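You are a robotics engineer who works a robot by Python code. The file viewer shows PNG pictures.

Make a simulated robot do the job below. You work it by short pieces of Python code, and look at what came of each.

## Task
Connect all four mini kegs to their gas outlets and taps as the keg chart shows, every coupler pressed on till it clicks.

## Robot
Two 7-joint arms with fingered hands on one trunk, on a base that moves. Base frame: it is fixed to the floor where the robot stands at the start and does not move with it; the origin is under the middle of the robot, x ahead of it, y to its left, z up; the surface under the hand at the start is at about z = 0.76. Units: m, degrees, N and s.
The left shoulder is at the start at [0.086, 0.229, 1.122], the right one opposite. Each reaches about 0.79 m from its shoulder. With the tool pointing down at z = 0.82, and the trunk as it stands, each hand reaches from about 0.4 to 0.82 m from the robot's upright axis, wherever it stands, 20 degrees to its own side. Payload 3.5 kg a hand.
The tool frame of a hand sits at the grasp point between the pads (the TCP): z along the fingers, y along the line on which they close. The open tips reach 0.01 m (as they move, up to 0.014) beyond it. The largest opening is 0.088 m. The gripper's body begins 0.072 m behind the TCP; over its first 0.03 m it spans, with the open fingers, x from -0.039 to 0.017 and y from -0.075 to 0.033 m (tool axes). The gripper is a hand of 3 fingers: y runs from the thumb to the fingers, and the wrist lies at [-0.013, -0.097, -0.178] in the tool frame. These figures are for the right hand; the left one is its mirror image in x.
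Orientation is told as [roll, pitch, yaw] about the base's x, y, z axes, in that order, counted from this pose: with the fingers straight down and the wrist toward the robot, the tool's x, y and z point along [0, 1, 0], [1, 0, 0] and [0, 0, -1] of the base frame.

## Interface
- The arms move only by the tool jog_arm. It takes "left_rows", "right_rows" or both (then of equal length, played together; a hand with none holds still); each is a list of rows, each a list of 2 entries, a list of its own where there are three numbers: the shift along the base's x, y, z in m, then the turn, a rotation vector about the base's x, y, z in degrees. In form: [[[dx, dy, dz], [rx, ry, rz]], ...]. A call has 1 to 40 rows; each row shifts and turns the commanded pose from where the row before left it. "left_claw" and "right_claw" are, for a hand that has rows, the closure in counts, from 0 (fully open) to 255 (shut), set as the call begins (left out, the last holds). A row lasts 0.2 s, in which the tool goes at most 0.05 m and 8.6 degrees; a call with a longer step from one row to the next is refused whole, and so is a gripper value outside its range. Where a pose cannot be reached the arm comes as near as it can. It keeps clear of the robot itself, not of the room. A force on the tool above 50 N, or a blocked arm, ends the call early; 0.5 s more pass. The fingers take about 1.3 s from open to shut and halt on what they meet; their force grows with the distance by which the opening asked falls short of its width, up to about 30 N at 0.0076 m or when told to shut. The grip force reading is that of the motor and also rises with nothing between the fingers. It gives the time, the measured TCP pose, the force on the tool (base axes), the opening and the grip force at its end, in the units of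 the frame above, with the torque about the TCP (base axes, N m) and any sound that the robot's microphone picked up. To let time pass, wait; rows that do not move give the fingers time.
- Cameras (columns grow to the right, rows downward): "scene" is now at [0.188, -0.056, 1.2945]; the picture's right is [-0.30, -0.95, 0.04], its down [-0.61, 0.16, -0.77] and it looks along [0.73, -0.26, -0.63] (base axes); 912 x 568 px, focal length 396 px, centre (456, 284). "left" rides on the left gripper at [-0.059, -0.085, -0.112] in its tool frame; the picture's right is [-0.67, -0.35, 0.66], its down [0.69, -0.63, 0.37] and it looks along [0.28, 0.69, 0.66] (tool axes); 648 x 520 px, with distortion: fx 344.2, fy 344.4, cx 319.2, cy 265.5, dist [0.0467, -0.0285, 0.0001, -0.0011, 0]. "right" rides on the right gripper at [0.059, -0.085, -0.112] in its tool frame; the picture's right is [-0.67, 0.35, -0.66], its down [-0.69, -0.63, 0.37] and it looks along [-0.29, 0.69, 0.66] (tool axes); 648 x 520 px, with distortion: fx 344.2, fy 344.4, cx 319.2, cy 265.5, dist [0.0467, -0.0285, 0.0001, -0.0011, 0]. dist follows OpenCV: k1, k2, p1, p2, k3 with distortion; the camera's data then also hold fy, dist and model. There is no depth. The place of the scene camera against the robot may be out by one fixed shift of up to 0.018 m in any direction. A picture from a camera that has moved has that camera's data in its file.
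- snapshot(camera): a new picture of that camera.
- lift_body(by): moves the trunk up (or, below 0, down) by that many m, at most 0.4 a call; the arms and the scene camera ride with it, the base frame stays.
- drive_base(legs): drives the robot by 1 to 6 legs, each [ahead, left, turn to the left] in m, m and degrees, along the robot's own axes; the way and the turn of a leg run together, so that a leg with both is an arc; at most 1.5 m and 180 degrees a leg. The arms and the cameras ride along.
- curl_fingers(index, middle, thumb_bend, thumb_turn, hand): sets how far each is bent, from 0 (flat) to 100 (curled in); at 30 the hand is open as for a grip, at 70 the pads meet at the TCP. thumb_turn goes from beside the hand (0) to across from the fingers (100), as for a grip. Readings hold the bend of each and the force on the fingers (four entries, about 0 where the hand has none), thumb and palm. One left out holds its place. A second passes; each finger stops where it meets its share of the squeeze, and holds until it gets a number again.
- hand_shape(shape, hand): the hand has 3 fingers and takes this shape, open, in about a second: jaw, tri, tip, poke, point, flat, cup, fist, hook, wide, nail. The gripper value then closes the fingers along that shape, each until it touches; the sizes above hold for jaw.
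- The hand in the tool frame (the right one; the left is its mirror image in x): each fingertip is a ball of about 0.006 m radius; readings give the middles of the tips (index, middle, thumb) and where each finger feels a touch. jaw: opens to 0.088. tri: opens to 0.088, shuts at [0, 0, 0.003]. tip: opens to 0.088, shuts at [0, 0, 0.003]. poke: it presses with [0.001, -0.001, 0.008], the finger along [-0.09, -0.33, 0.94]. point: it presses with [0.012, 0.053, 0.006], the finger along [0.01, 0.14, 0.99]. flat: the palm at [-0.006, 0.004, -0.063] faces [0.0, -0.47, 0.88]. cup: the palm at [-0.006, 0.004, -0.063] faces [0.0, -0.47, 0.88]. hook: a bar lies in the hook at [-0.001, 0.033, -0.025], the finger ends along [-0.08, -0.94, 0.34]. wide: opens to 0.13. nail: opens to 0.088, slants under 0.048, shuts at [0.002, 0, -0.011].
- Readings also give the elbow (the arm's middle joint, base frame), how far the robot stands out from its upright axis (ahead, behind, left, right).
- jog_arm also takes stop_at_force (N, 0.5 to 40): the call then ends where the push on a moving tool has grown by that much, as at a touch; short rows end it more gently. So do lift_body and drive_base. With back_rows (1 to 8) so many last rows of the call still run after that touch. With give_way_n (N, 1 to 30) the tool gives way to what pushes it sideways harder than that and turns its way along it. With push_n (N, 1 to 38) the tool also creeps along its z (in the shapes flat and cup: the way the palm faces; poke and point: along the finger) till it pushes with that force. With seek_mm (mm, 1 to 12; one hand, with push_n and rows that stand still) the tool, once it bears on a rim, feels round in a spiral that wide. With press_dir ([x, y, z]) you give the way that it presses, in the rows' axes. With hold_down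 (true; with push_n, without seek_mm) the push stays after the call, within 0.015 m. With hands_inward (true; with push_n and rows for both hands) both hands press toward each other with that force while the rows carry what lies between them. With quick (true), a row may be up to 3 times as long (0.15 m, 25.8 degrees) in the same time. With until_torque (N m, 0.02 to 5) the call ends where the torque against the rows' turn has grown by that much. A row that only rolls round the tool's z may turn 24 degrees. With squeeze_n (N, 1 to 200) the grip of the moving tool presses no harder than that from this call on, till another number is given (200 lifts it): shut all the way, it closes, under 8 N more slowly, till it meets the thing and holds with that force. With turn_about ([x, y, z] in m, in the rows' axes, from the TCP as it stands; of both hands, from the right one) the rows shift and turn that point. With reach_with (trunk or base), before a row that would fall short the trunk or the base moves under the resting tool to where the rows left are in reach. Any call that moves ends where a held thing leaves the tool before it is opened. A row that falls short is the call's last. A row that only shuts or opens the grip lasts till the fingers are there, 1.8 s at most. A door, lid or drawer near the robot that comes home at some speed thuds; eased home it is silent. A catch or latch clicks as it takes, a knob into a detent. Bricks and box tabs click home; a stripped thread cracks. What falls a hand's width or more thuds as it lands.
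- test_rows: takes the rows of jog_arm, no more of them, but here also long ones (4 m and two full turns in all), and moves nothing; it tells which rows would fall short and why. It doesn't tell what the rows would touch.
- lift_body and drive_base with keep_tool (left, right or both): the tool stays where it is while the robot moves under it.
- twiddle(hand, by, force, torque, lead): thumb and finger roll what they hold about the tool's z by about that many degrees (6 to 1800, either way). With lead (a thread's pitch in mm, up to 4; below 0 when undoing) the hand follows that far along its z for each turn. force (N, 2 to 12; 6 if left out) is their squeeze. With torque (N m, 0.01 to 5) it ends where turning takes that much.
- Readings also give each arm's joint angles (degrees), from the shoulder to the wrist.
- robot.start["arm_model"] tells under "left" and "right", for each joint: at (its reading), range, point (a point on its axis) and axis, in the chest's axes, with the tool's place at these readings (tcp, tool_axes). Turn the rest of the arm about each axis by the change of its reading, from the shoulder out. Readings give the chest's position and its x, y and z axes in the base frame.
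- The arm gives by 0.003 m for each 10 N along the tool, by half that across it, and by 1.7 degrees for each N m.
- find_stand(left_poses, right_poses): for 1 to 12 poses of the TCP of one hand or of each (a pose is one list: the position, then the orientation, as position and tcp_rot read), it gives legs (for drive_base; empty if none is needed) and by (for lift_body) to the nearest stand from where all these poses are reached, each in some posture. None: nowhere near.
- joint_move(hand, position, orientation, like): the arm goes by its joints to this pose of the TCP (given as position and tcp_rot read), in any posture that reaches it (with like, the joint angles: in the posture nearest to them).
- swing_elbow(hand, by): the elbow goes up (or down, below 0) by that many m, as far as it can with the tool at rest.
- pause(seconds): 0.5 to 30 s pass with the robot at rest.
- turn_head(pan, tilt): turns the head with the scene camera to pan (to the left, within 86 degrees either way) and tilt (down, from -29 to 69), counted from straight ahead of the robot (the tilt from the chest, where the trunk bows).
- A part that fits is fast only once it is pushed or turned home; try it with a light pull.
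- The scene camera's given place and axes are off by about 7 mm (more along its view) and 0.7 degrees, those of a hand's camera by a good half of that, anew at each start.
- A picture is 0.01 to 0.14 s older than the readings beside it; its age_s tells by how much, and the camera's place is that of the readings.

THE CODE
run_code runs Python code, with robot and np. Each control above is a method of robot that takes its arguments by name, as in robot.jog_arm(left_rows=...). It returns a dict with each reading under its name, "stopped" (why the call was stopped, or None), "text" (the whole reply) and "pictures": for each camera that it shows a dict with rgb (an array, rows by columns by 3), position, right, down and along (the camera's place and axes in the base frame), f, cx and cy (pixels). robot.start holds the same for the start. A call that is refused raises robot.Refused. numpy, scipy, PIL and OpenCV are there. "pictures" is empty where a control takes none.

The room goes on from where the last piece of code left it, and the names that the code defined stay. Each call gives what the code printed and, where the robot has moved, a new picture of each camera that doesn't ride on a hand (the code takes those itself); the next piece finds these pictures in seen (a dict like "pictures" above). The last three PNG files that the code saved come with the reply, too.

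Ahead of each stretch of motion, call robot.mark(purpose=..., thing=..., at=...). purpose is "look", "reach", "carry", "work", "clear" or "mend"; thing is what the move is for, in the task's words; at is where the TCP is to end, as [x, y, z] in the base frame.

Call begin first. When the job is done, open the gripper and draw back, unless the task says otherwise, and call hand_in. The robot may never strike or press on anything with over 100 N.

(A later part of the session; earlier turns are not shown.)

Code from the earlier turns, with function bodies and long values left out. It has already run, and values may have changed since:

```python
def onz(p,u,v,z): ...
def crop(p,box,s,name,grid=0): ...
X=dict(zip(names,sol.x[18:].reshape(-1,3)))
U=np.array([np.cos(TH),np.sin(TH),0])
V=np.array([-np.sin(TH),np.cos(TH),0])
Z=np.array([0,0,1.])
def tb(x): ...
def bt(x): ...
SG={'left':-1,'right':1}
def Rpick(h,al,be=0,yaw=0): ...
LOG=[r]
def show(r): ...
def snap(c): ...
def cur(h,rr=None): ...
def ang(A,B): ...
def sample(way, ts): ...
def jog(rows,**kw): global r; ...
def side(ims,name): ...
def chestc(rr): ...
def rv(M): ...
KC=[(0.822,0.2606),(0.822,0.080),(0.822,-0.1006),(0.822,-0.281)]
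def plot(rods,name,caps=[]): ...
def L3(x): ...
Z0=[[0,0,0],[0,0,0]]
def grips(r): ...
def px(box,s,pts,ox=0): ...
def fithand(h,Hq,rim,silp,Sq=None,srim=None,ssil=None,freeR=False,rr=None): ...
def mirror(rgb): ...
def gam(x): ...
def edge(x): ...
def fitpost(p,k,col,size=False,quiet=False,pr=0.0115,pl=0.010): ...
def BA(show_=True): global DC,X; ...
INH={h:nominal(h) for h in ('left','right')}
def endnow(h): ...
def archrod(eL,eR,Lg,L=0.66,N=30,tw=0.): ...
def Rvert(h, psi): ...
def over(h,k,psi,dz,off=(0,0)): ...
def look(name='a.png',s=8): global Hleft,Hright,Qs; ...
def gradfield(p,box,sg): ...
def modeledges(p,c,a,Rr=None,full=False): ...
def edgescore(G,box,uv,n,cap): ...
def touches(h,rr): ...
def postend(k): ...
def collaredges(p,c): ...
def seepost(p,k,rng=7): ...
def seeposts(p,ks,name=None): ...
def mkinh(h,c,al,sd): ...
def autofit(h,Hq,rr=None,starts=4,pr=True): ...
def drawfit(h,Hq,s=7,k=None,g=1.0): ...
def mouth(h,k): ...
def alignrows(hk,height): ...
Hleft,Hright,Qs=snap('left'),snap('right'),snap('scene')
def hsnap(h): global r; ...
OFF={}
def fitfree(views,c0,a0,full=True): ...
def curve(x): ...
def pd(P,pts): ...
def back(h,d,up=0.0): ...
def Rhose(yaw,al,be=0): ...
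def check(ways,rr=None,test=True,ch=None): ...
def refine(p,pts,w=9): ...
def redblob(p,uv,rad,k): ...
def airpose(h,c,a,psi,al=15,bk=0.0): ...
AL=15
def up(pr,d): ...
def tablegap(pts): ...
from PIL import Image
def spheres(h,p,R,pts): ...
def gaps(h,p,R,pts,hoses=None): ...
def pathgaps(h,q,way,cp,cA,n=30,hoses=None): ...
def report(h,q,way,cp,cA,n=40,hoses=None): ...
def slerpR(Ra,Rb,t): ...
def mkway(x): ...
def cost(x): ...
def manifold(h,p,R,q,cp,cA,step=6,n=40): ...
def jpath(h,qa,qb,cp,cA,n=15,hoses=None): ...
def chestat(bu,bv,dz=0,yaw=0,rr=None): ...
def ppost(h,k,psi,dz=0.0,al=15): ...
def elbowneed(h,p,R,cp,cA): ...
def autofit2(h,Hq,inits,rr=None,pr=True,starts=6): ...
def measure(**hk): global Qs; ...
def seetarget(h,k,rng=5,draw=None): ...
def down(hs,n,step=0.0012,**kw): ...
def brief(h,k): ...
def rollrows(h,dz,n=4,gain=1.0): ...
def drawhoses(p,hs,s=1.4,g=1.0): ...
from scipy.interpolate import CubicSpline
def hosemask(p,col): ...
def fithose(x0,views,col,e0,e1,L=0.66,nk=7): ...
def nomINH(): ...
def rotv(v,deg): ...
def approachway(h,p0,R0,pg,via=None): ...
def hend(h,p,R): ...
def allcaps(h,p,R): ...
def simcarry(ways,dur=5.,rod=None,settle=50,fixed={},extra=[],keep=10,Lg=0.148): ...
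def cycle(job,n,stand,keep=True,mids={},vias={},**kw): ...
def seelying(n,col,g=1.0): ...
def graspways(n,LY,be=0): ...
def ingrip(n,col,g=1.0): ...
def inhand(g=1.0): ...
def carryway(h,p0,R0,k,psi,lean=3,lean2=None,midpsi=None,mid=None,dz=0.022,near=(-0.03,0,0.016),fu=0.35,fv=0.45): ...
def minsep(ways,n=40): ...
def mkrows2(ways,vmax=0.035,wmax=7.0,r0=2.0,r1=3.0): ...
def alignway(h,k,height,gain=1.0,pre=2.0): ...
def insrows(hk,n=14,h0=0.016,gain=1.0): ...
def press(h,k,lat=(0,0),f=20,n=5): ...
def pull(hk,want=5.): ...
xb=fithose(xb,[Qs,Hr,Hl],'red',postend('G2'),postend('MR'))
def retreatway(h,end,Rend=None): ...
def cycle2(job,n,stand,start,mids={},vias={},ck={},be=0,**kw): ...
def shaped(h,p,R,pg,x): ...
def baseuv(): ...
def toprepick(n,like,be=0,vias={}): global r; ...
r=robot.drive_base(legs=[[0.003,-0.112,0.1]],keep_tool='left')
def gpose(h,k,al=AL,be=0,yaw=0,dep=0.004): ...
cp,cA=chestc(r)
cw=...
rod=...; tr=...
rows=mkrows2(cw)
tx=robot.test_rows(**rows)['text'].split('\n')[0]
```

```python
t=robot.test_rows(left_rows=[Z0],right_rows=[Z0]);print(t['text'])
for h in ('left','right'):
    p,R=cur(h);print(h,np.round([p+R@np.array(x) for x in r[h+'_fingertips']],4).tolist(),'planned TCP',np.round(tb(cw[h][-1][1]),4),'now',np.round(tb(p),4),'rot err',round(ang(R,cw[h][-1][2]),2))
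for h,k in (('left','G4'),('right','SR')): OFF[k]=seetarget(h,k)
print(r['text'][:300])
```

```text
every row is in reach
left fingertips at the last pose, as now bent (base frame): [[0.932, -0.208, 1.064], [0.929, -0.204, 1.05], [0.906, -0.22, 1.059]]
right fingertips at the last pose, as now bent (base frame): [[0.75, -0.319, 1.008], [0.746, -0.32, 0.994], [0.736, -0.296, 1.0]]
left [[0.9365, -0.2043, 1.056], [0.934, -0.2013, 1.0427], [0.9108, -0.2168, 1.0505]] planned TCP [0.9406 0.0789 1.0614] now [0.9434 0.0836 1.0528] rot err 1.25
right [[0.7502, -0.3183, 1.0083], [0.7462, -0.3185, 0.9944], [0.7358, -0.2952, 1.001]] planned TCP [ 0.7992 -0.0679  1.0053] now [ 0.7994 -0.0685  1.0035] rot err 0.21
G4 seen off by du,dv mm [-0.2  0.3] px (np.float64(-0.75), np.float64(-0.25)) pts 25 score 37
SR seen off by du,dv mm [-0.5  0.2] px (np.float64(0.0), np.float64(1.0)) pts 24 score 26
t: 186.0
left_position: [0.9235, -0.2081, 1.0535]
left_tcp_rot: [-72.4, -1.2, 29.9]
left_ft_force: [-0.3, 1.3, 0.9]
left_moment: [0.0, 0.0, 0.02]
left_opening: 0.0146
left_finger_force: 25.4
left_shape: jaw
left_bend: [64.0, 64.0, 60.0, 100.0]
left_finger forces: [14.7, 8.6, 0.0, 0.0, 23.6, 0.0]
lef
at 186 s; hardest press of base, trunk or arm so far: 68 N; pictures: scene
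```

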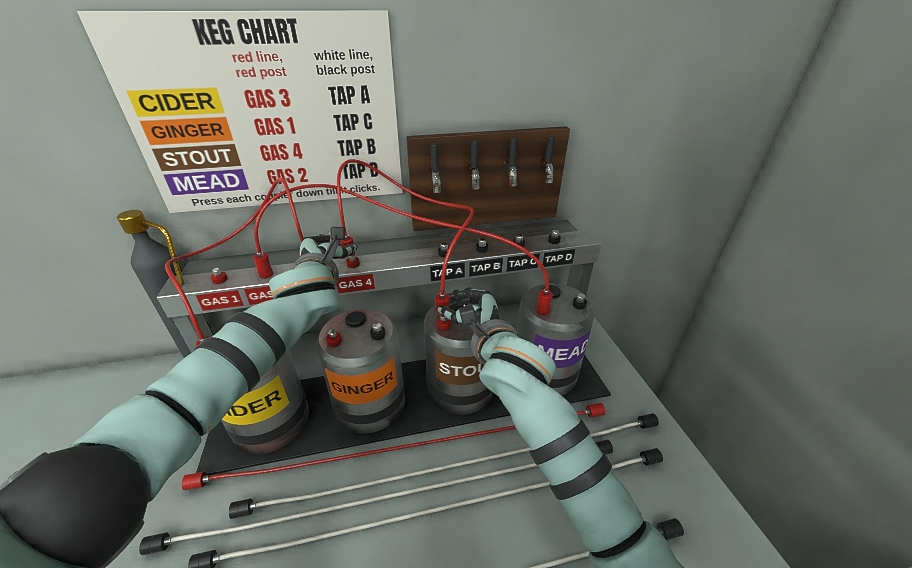

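```python
OFF['SR']=OFF['SR']+[-0.0008,0]
w=alignway('right','SR',0.015,1.0,pre=1.5);d=w[1][1]-w[0][1];rt=np.degrees(rv(w[1][2]@w[0][2].T));dxy=d*[1,1,0]
rows={'right_rows':[[L3(dxy*a+Z*d[2]*b),L3(rt*a)] for a,b in ((.5,.25),(.5,.35),(0,.4))]+[[[0,0,-0.0016],[0,0,0]]]*7}
robot.mark(purpose='work',thing='red coupler on STOUT red post',at=L3(over('right','SR',43,0)[0]))
jog(rows,stop_at_force=5);brief('right','SR');brief('left','G4');print(r['left_joint angles'])
measure(left='G4',right='SR')
```

```text
right SR mouth - collar top, mm [ 0.2 -3.7  9.9]
   stopped stopped in row 10 (right hand): the force on the tool changed by as much as was asked; the commanded pose now lies on the row's line, as far along as the tool got F [-0.6  0.1 -0.5] open 0.0129 [] touch [[0.0056, 0.0107, 0.0033], [-0.0051, 0.0068, 0.0089], [0.004, -0.0111, 0.0028]]
left G4 mouth - collar top, mm [-0.9  6.6 12.8]
   stopped stopped in row 10 (right hand): the force on the tool changed by as much as was asked; the commanded pose now lies on the row's line, as far along as the tool got F [-0.1 -0.1 -0.2] open 0.014 [] touch [[-0.0042, 0.0093, 0.003], [0.0085, 0.0081, 0.0031], [-0.0006, -0.0138, 0.0013]]
[71.7, 11.7, -38.6, 44.6, -1.7, -40.4, 152.2]
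left settled - reading mm [ 2.  -0.2 -0.6] deg 0.08
  score 157.9 [ 3.2 -2.6  2.9] alpha 18.2 side 5.3 tilt [2.7 3.2] scale 0.996
  score 132.2 [ 3.2 -1.8  3.8] alpha 28.5 side -4.4 tilt [-11.4   3.1] scale 0.994
  score 157.8 [ 3.1 -2.6  2.8] alpha 18.2 side 5.3 tilt [2.7 3.3] scale 0.996
left G4 mouth - collar top, mm [-1.   5.3 13.7]
right settled - reading mm [0.3 0.5 1.1] deg 0.20
  score 149.7 [ 4.4 -1.5 10.1] alpha 28.6 side 6.7 tilt [ -1.1 -10.4] scale 0.998
  score 132.9 [ 5.2  0.4 11.3] alpha 46.0 side -12.7 tilt [-26.   -7.1] scale 0.996
  score 149.4 [ 4.3 -1.6 10.1] alpha 28.3 side 7.3 tilt [ -0.4 -10.6] scale 1.000
right SR mouth - collar top, mm [ 3.6  2.5 14.8]
at 188 s; hardest press of base, trunk or arm so far: 68 N; pictures: scene, a.png, b.png
```

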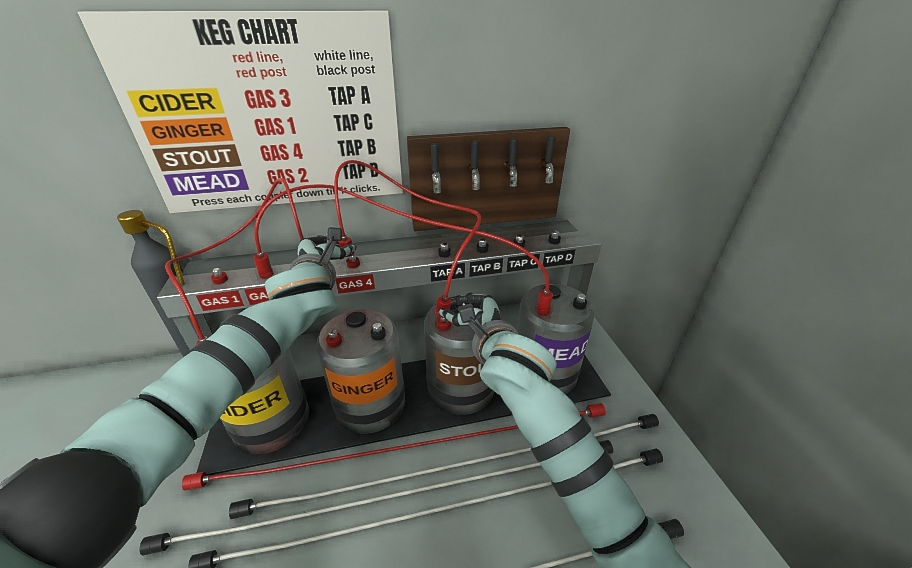

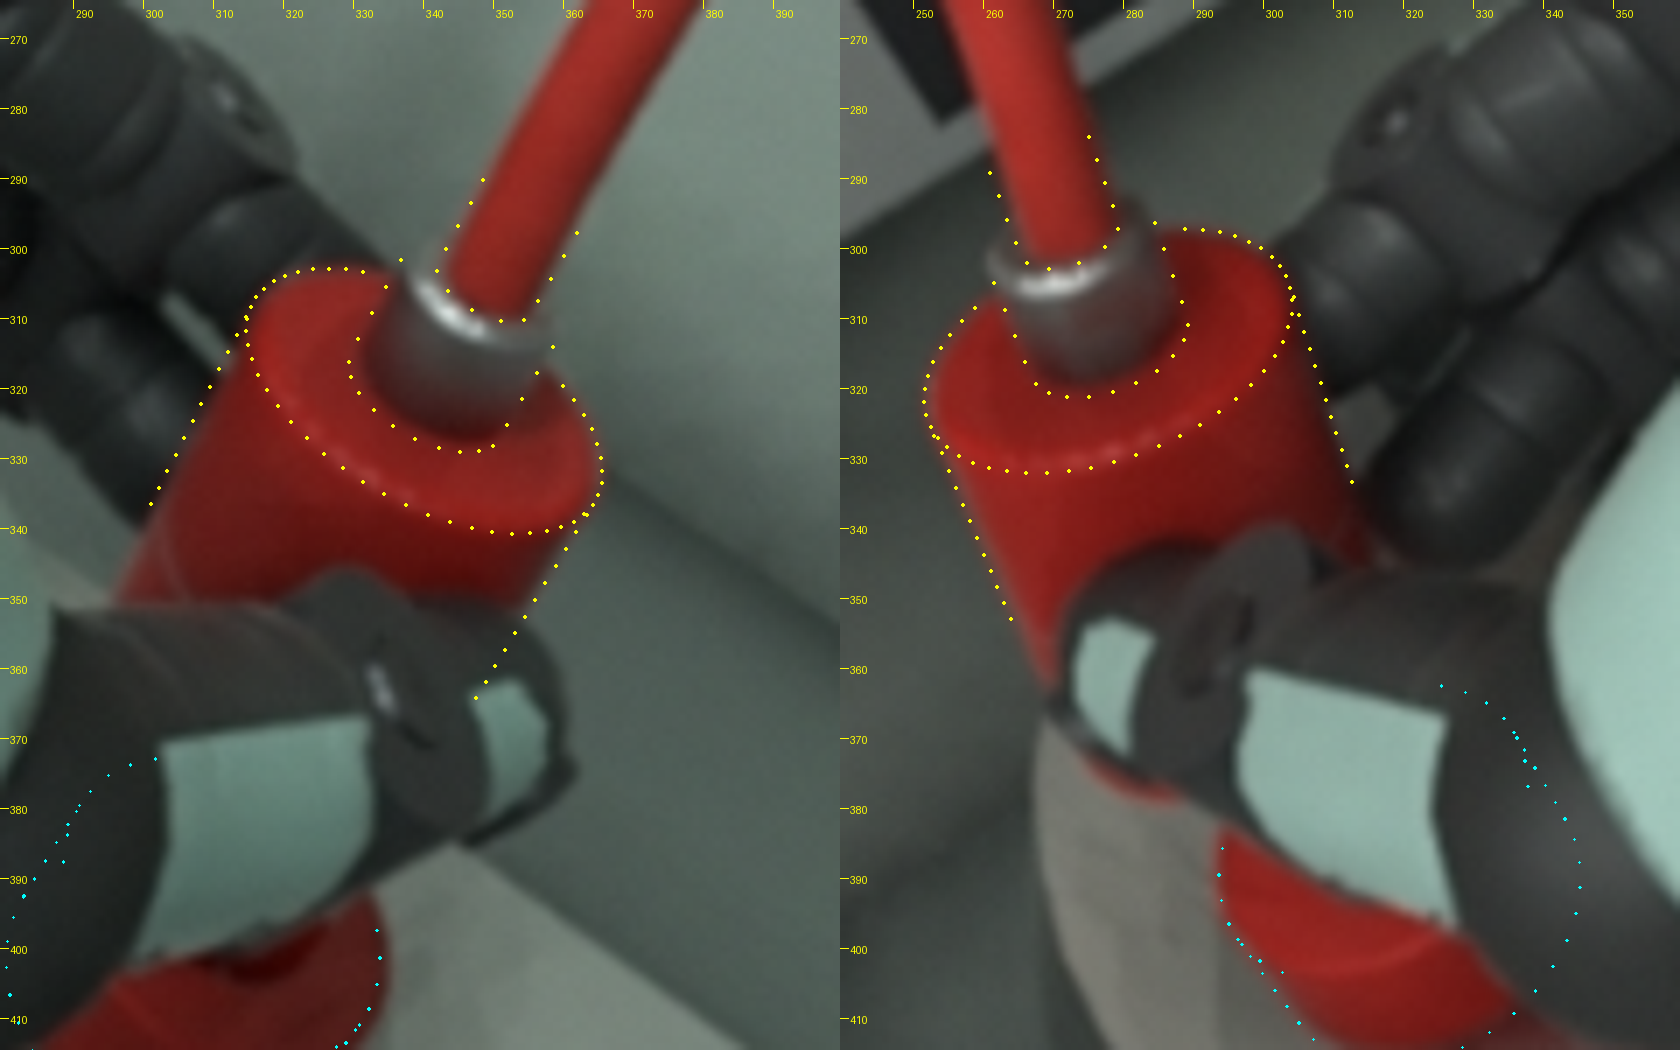

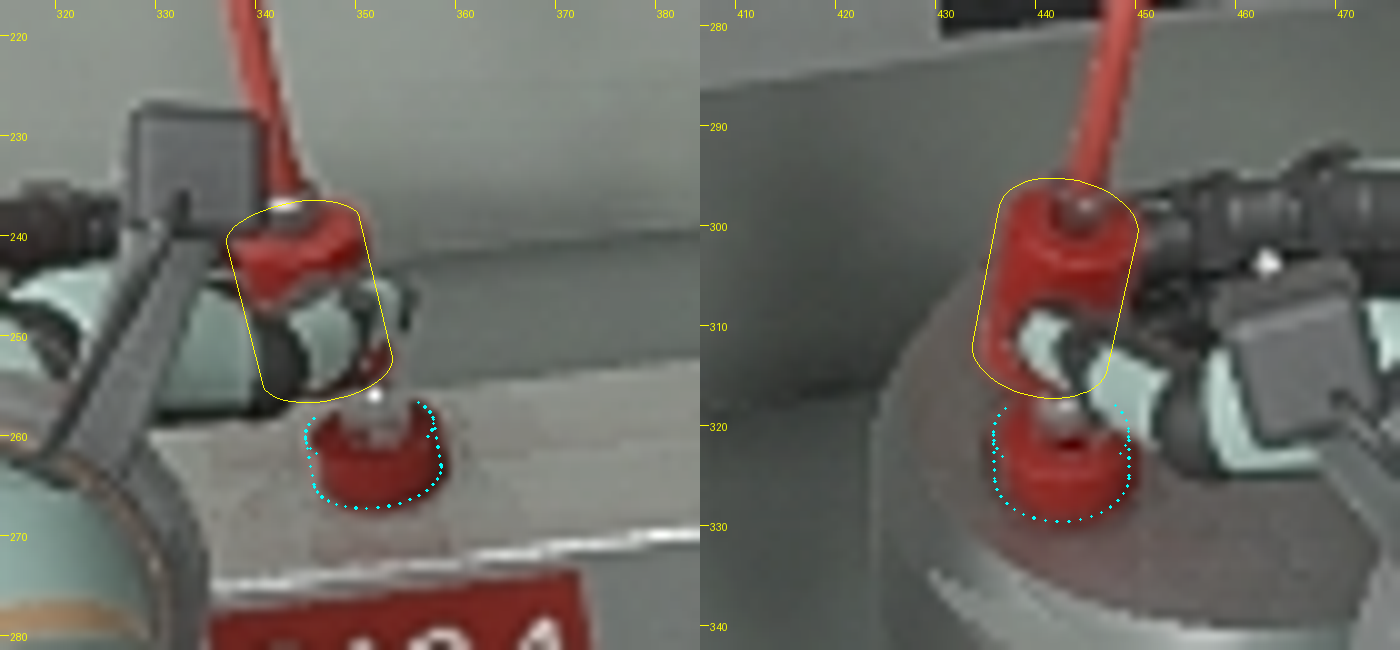

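```python
print(LOG[-1]['text'])
t=robot.test_rows(left_rows=[Z0],right_rows=[Z0]);print(t['text'])
for h in ('left','right'):
    p,R=cur(h);print(h,np.round([p+R@np.array(x) for x in r[h+'_fingertips']],4).tolist())
print(LOG[-2]['chest position'],LOG[-2]['chest axes'],LOG[-2]['robot x, y, heading'])
side([Image.fromarray(Hleft['rgb']),Image.fromarray(Hright['rgb'])],'a.png')
```

```text
t: 188.5
left_position: [0.9209, -0.2039, 1.0532]
left_tcp_rot: [-72.1, -1.1, 29.4]
left_ft_force: [-0.1, -0.1, -0.2]
left_moment: [-0.03, 0.0, 0.0]
left_opening: 0.014
left_finger_force: 26.2
left_shape: jaw
left_bend: [64.0, 65.0, 60.0, 100.0]
left_finger forces: [15.2, 8.3, 0.0, 0.1, 23.7, 0.0]
left_fingertips: [[-0.0039, 0.0122, 0.0026], [0.0105, 0.0105, 0.0028], [0.0006, -0.0155, 0.0021]]
left_touch: [[-0.0042, 0.0093, 0.003], [0.0085, 0.0081, 0.0031], [-0.0006, -0.0138, 0.0013]]
left_joint angles: [71.7, 11.7, -38.6, 44.6, -1.7, -40.4, 152.2]
left_elbow: [0.5485, 0.1358, 1.0984]
right_position: [0.7378, -0.312, 0.993]
right_tcp_rot: [69.4, 0.4, -64.9]
right_ft_force: [-0.5, 0.3, -0.5]
right_moment: [0.0, 0.03, -0.01]
right_opening: 0.0129
right_finger_force: 26.3
right_shape: jaw
right_bend: [64.0, 70.0, 62.0, 99.0]
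right_finger forces: [14.1, 4.5, 0.1, 0.0, 19.9, 0.0]
right_fingertips: [[0.0051, 0.0121, 0.0028], [-0.0094, 0.0092, 0.0012], [0.0038, -0.0137, 0.0026]]
right_touch: [[0.0056, 0.0107, 0.0033], [-0.0051, 0.0068, 0.0089], [0.004, -0.0111, 0.0028]]
right_joint angles: [30.1, 11.4, -10.1, 98.5, 8.3, -56.4, 114.0]
right_elbow: [0.2638, -0.2877, 0.9383]
right joints allow a turn about the tool's z of: [90.0, -320.0]
trunk travel left (down, up): [-0.274, 0.18]
robot x, y, heading: [0.1597, 0.0372, -17.5]
stands out: [0.819, 0.257, 0.285, 0.353]
chest position: [0.1719, 0.0117, 1.2012]
chest axes: [[0.9481, -0.2997, -0.1061], [0.3029, 0.9529, 0.0154], [0.0965, -0.0467, 0.9942]]
head pan, tilt: [-13.9, 30.0]
hardest press of base, trunk or arm so far: 68 N
stops so far: 3
stopped in row 10 (right hand): the force on the tool changed by as much as was asked; the commanded pose now lies on the row's line, as far along as the tool got
every row is in reach
left fingertips at the last pose, as now bent (base frame): [[0.931, -0.204, 1.061], [0.927, -0.202, 1.047], [0.905, -0.216, 1.057]]
right fingertips at the last pose, as now bent (base frame): [[0.746, -0.321, 0.996], [0.739, -0.321, 0.984], [0.734, -0.298, 0.996]]
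left [[0.9351, -0.2019, 1.0557], [0.9318, -0.1989, 1.0419], [0.9102, -0.2139, 1.0511]]
right [[0.7474, -0.3208, 0.9979], [0.7402, -0.3209, 0.9849], [0.7359, -0.2977, 0.9968]]
[0.1717, 0.0117, 1.2008] [[0.9481, -0.2998, -0.1062], [0.303, 0.9529, 0.0155], [0.0966, -0.0469, 0.9942]] [0.1597, 0.0372, -17.5]
at 188 s; hardest press of base, trunk or arm so far: 68 N; pictures: scene, a.png
```

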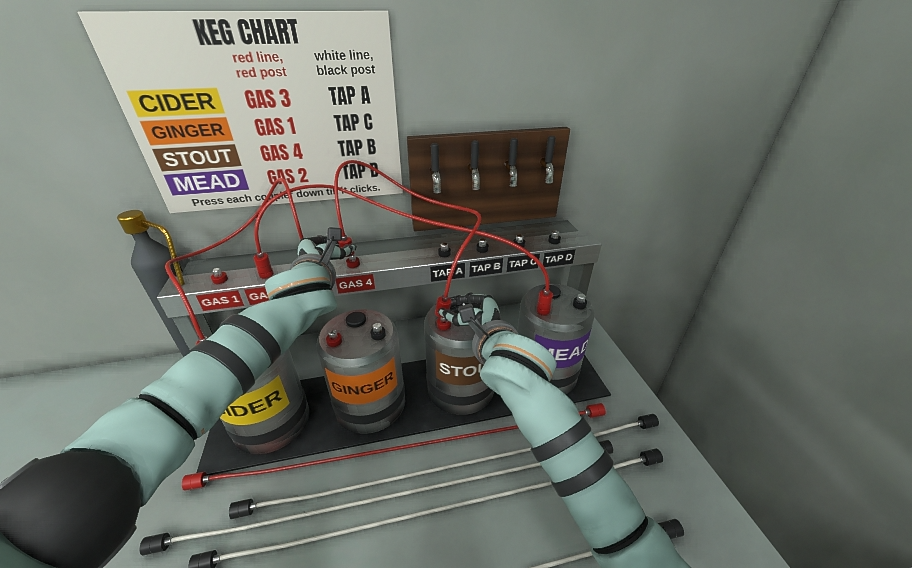

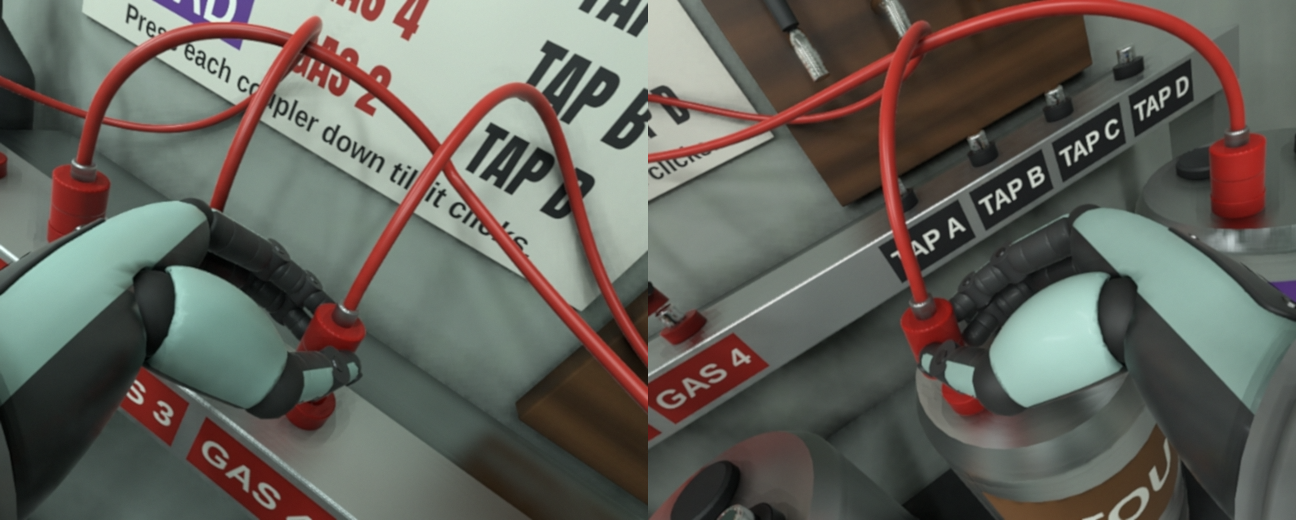

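```python
OFF['SR']=seetarget('right','SR')+[-0.0006,0];print(OFF['SR'])
w=alignway('right','SR',0.0165,0.85,pre=0);d=w[1][1]-w[0][1];rt=np.degrees(rv(w[1][2]@w[0][2].T));dxy=d*[1,1,0];print(np.round(tb(d)*1000,1),np.round(tb(rt),1))
rows={'right_rows':[[L3(dxy*a+Z*d[2]*b),L3(rt*a)] for a,b in ((.25,.6),(.4,.3),(.35,.1))],'left_rows':[[[0,0,0.001],[0,0,0]]]*3}
jog(rows);print(r['t']);brief('right','SR');brief('left','G4');print(r['left_joint angles'])
measure(left='G4',right='SR')
def cmdoff():
    t=robot.test_rows(left_rows=[Z0],right_rows=[Z0])['text'].split('\n');o={}
    for h in ('left','right'):
        l=[x for x in t if x.startswith(h+' fingertips')][0];c=np.array(eval(l.split(': ')[1]));p,R=cur(h);o[h]=tb((c-np.array([p+R@np.array(x) for x in r[h+'_fingertips']])).mean(0));print(h,'aim - actual mm',np.round(o[h]*1000,1))
    return o
cmdoff();seetarget('right','SR');seetarget('left','G4')
```

```text
SR seen off by du,dv mm [ 1.  -0.3] px (np.float64(-0.25), np.float64(-1.75)) pts 21 score 24
[ 0.00039645 -0.00031279]
[-3.  -0.7  3.3] [-8.8  0.9 -0. ]
189.5
right SR mouth - collar top, mm [ 2.3 -3.  16.5]
   stopped stopped in row 3 (right hand): the held thing left the tool; the commanded pose is now the measured one F [-1.4 -0.9 -0.1] open 0.0 [] touch None
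left G4 mouth - collar top, mm [-3.7  6.1 14.1]
   stopped stopped in row 3 (right hand): the held thing left the tool; the commanded pose is now the measured one F [ 0.5 -0.7  1.9] open 0.014 [] touch [[-0.004, 0.0103, 0.0029], [0.0093, 0.0084, 0.0043], [0.0007, -0.0128, 0.0021]]
[71.4, 12.1, -38.3, 45.5, -0.6, -41.2, 151.2]
left settled - reading mm [0.5 1.9 0.5] deg 0.15
  score 158.8 [ 3.9 -1.8  3.8] alpha 17.8 side 2.1 tilt [1.2 0.3] scale 0.996
  score 158.7 [ 4.  -1.6  3.9] alpha 17.7 side 2.2 tilt [1.3 0.3] scale 0.998
  score 158.8 [ 3.9 -1.7  3.8] alpha 17.7 side 2.2 tilt [1.3 0.3] scale 0.996
left G4 mouth - collar top, mm [-1.7  8.9 13.6]
right settled - reading mm [-0.9  1.4  1.9] deg 0.20
  score 48.3 [ 5.2 -0.   8.3] alpha 27.0 side 0.9 tilt [-3.9 -2.3] scale 1.000
  score 76.3 [13.6  4.  14.6] alpha 57.8 side 20.7 tilt [-10.3 -34.7] scale 1.000
  score 48.5 [ 5.4 -0.8  7.4] alpha 26.7 side 1.9 tilt [-3.1 -2.7] scale 1.000
right SR mouth - collar top, mm [12.9  6.3 28.3]
left aim - actual mm [-2.6 -3.   3.1]
right aim - actual mm [-4.1 -2.4 -1.2]
SR seen off by du,dv mm [ 1.  -0.3] px (np.float64(-0.25), np.float64(-1.75)) pts 26 score 30
G4 seen off by du,dv mm [-0.4  0.2] px (np.float64(-0.75), np.float64(0.25)) pts 26 score 39
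at 191 s; hardest press of base, trunk or arm so far: 68 N; pictures: scene, a.png, b.png
```

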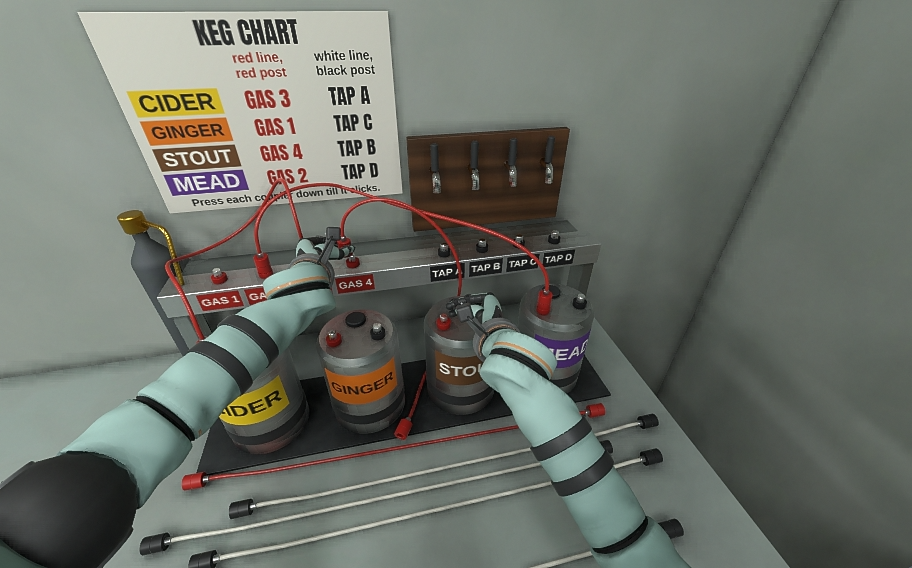

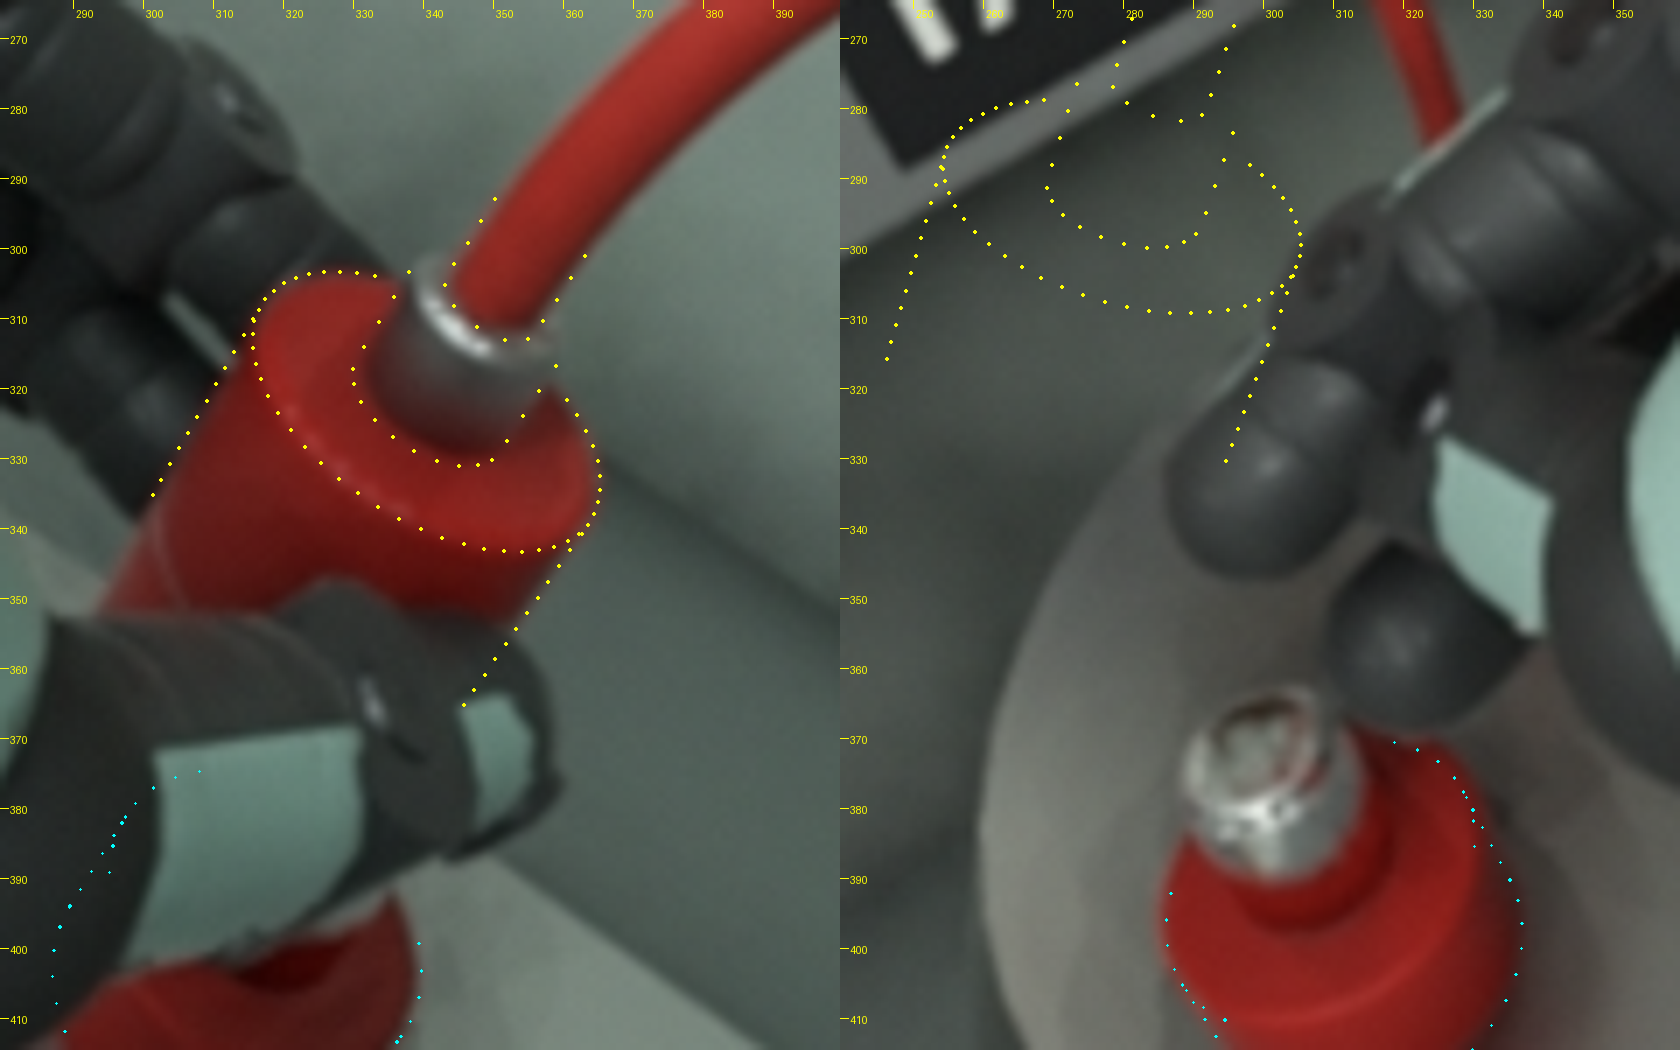

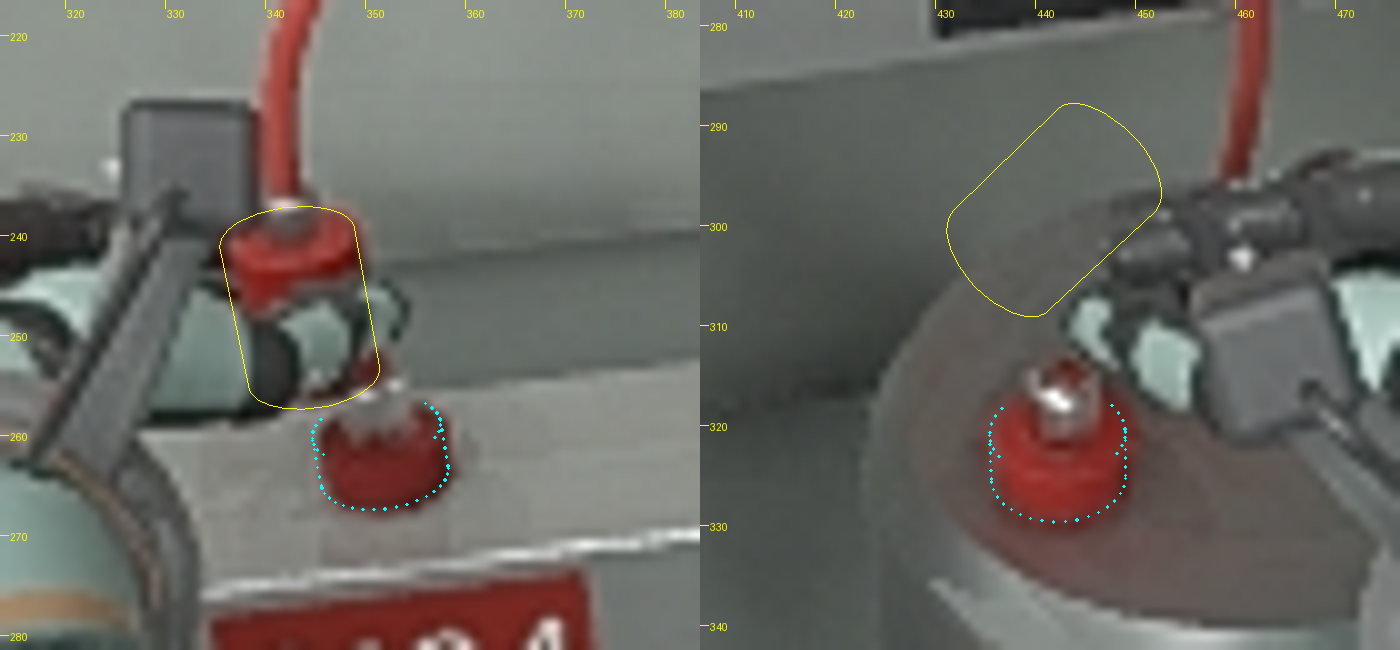

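```python
Qs=snap('scene');Hl=hsnap('left');Hr=hsnap('right')
crop((255*(Qs['rgb']/255.)**0.8).astype(np.uint8),(300,160,580,460),4,'a.png',20)
side([Image.fromarray(Hl['rgb']).resize((907,728),Image.BICUBIC),Image.fromarray(Hr['rgb']).resize((907,728),Image.BICUBIC)],'b.png')
print(np.round(tb(onz(Qs,403,428,0.774)),3),np.round(tb(onz(Qs,424,375,0.766)),3),np.round(tb(onz(Qs,424,375,0.80)),3))
print(LOG[-1]['text'][-400:])
```

```text
left settled - reading mm [ 0.1  0.2 -1.1] deg 0.18
right settled - reading mm [0. 0. 0.] deg 0.00
[0.745 0.023 0.774] [ 0.867 -0.034  0.766] [ 0.837 -0.031  0.8  ]
: [0.1597, 0.0372, -17.5]
stands out: [0.818, 0.257, 0.285, 0.352]
chest position: [0.1713, 0.0113, 1.2012]
chest axes: [[0.9481, -0.2999, -0.1056], [0.3031, 0.9528, 0.0158], [0.0959, -0.0471, 0.9943]]
head pan, tilt: [-13.9, 30.0]
hardest press of base, trunk or arm so far: 68 N
stops so far: 3
stopped in row 3 (right hand): the held thing left the tool; the commanded pose is now the measured one
at 191 s; hardest press of base, trunk or arm so far: 68 N; pictures: a.png, b.png
```

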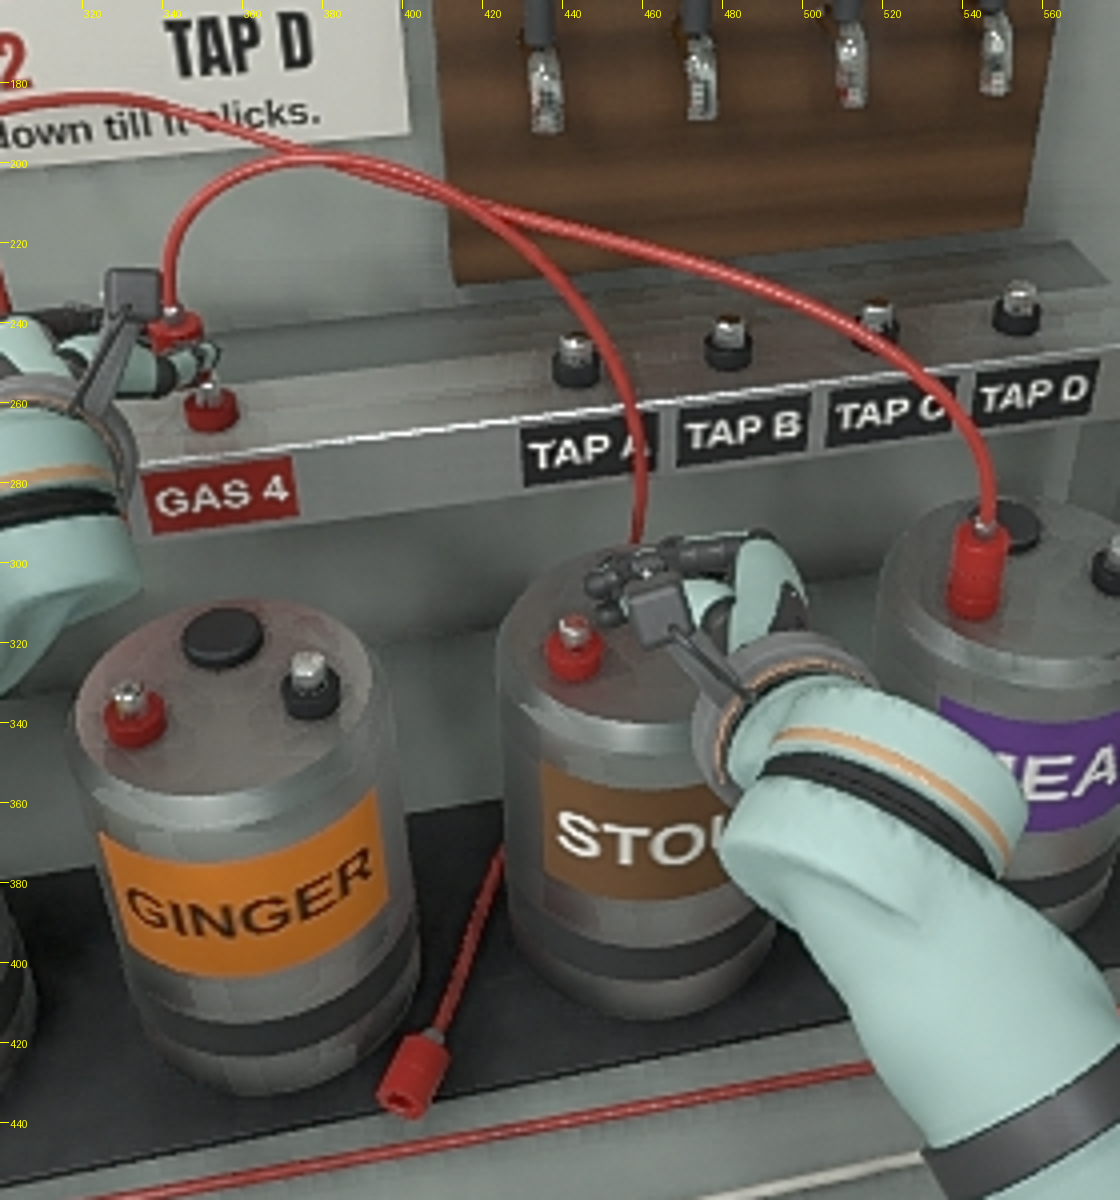

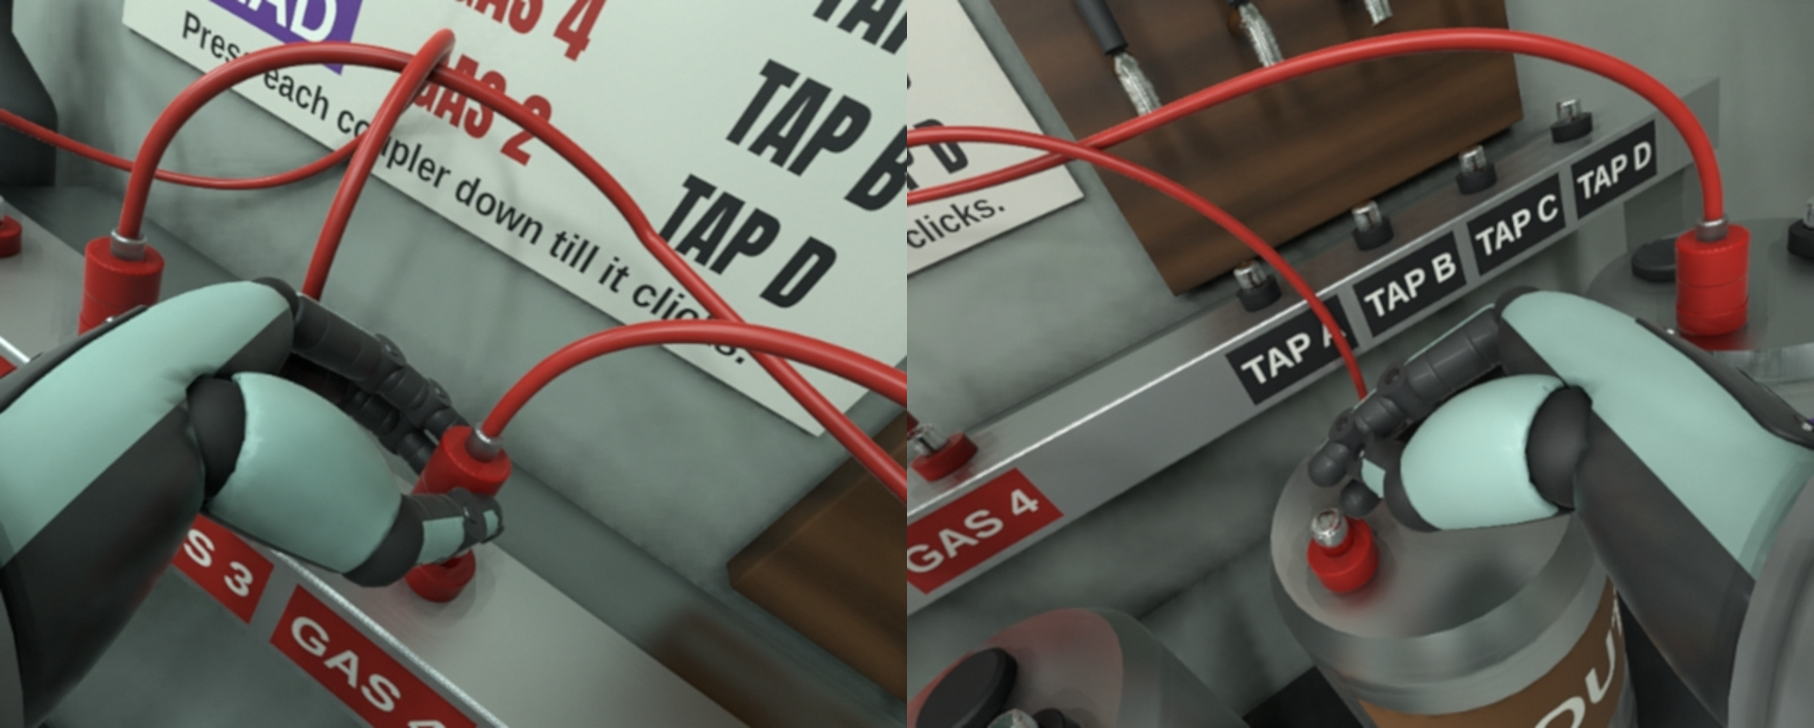

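```python
class FreeRod:
    def __init__(s,x,Lg=0.145,mc=0.5):
        s.x=x.copy();s.v=np.zeros_like(x);s.N=len(x)-1;s.l=0.68/s.N;s.EI=Lg**3*9.81;s.m=np.full(s.N+1,s.l);s.m[-1]+=mc;s.rad=np.full(s.N+1,0.003);s.rad[-1]=0.0115;s.fmax=0
    def step(s,ea,dt=0.0005,n=40,damp=1.5):
        l=s.l;x=s.x;v=s.v;x0=x[0].copy()
        for it in range(n):
            x[0]=x0+(ea[0]-x0)*(it+1)/n;y=np.vstack([x[0]-ea[1]*l,x]);E=y[1:]-y[:-1];ln=np.sqrt((E*E).sum(1))[:,None];t=E/ln
            F=np.zeros_like(y);Tn=600*(ln/l-1)*t;F[:-1]+=Tn;F[1:]-=Tn
            t0,t1=t[:-1],t[1:];c=(t0*t1).sum(1)[:,None];k=s.EI/l*np.r_[2,np.ones(s.N-1)][:,None]
            g0=-k*(t1-c*t0)/ln[:-1];g1=-k*(t0-c*t1)/ln[1:];F[:-2]+=g0;F[1:-1]+=g1-g0;F[2:]-=g1
            acc=F[1:]/s.m[:,None];acc[:,2]-=9.81;pen=np.zeros_like(x);pen[:,2]+=np.clip(0.762+s.rad-x[:,2],0,None)
            for ku,kv in KC:
                dxy=x[:,:2]-[ku,kv];rr=np.sqrt((dxy*dxy).sum(1));q=np.stack([rr-0.052,x[:,2]-0.938],1).clip(0);dq=np.sqrt((q*q).sum(1))+1e-9;p_=np.clip(0.018+s.rad-dq,0,None)/dq
                pen[:,:2]+=dxy/rr[:,None]*(q[:,0]*p_)[:,None];pen[:,2]+=q[:,1]*p_
            q=x-np.clip(x,[0.918,-0.39,0.974],[0.968,0.38,1.003]);dq=np.sqrt((q*q).sum(1))+1e-9;pen+=q*(np.clip(0.008+s.rad-dq,0,None)/dq)[:,None]
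            pn=np.sqrt((pen*pen).sum(1))[:,None];v+=dt*(acc+2e5*pen-damp*v);sp=np.sqrt((v*v).sum(1))[:,None]+1e-9;v*=np.clip(1-0.6*2e5*pn*dt/sp,0,1)*np.where(pn>0,0.99,1)
            v[1:-2]+=0.02*(v[2:-1]+v[:-3]-2*v[1:-2]);v[0]=0;x+=dt*v
        s.ten=np.linalg.norm(Tn[1])/9.81
K=np.array([hend('left',*cur('left'))[0],[0.935,0.065,1.105],[0.925,0.01,1.115],[0.912,-0.06,1.08],[0.902,-0.10,1.01],[0.90,-0.10,0.93],[0.89,-0.065,0.83],[0.845,-0.022,0.778],[0.745,0.023,0.774]])
cl=np.r_[0,np.cumsum(np.linalg.norm(np.diff(K,axis=0),axis=1))];print(cl[-1]);x0=CubicSpline(cl,K)(np.linspace(0,cl[-1],31))
fr=FreeRod(x0)
for i in range(40): fr.step(hend('left',*cur('left')),damp=15)
xs=fr.x.copy()
def pron(psi,deg):
    R=Rvert('left',psi);f=np.cos(np.radians(psi))*U-np.sin(np.radians(psi))*V;return rotv(f,deg)@R
p,R=cur('left')
wl=[(0,p,R),(0.12,bt([0.905,0.085,1.085]),R),(0.4,bt([0.83,0.11,1.22]),pron(35,45)),(0.7,bt([0.77,0.08,1.42]),pron(25,90)),(1,bt([0.70,0.04,1.57]),pron(20,115))]
print(np.round(hend('left',*wl[-1][1:])[1],2));cp,cA=chestc(r);report('left',np.array(r['left_joint angles']),wl,cp,cA)
ts=np.linspace(0,1,300);ts=0.45*ts+0.55*(1-np.cos(np.pi*ts))/2;P_,Rs_=sample(wl,ts);tr=[]
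for i in list(range(300))+[299]*100:
    fr.step(hend('left',P_[i],Rs_[i].as_matrix()))
    if i%25==0: print(i,np.round(fr.x[-1],3),round(fr.ten,2));tr.append(fr.x.copy())
print(np.round(fr.x[-1],3));plot([xs,xb]+tr[3::2],'a.png');drawhoses(Qs,[xs],1.2).save('b.png')
```

```text
0.6361956885269847
[-0.31 -0.85 -0.42]
left end q [116.  45. -59.  94.  10. -64.  77.] err 0.000 limit margin [ 54.  35.  88.  43. 151.  86.  21.] {'table': '0.207@0.23', 'handtable': '0.273@0.00', 'rack': '1.000@0.00', 'keg': '0.072@0.00', 'mani': '0.024@0.00', 'hose': '0.002@0.00'}
0 [0.741 0.026 0.773] 0.35
25 [0.741 0.026 0.773] 0.38
50 [0.741 0.026 0.773] 0.45
75 [0.741 0.026 0.773] 0.43
100 [0.741 0.026 0.773] 0.34
125 [0.741 0.026 0.773] 0.26
150 [0.741 0.026 0.773] 0.16
175 [0.741 0.026 0.773] 0.01
200 [0.741 0.026 0.773] 0.18
225 [ 0.73  -0.018  0.813] 0.48
250 [ 0.69  -0.023  0.846] 0.62
275 [ 0.689 -0.013  0.87 ] 0.7
[ 0.677 -0.029  0.887]
at 191 s; hardest press of base, trunk or arm so far: 68 N; pictures: a.png, b.png
```

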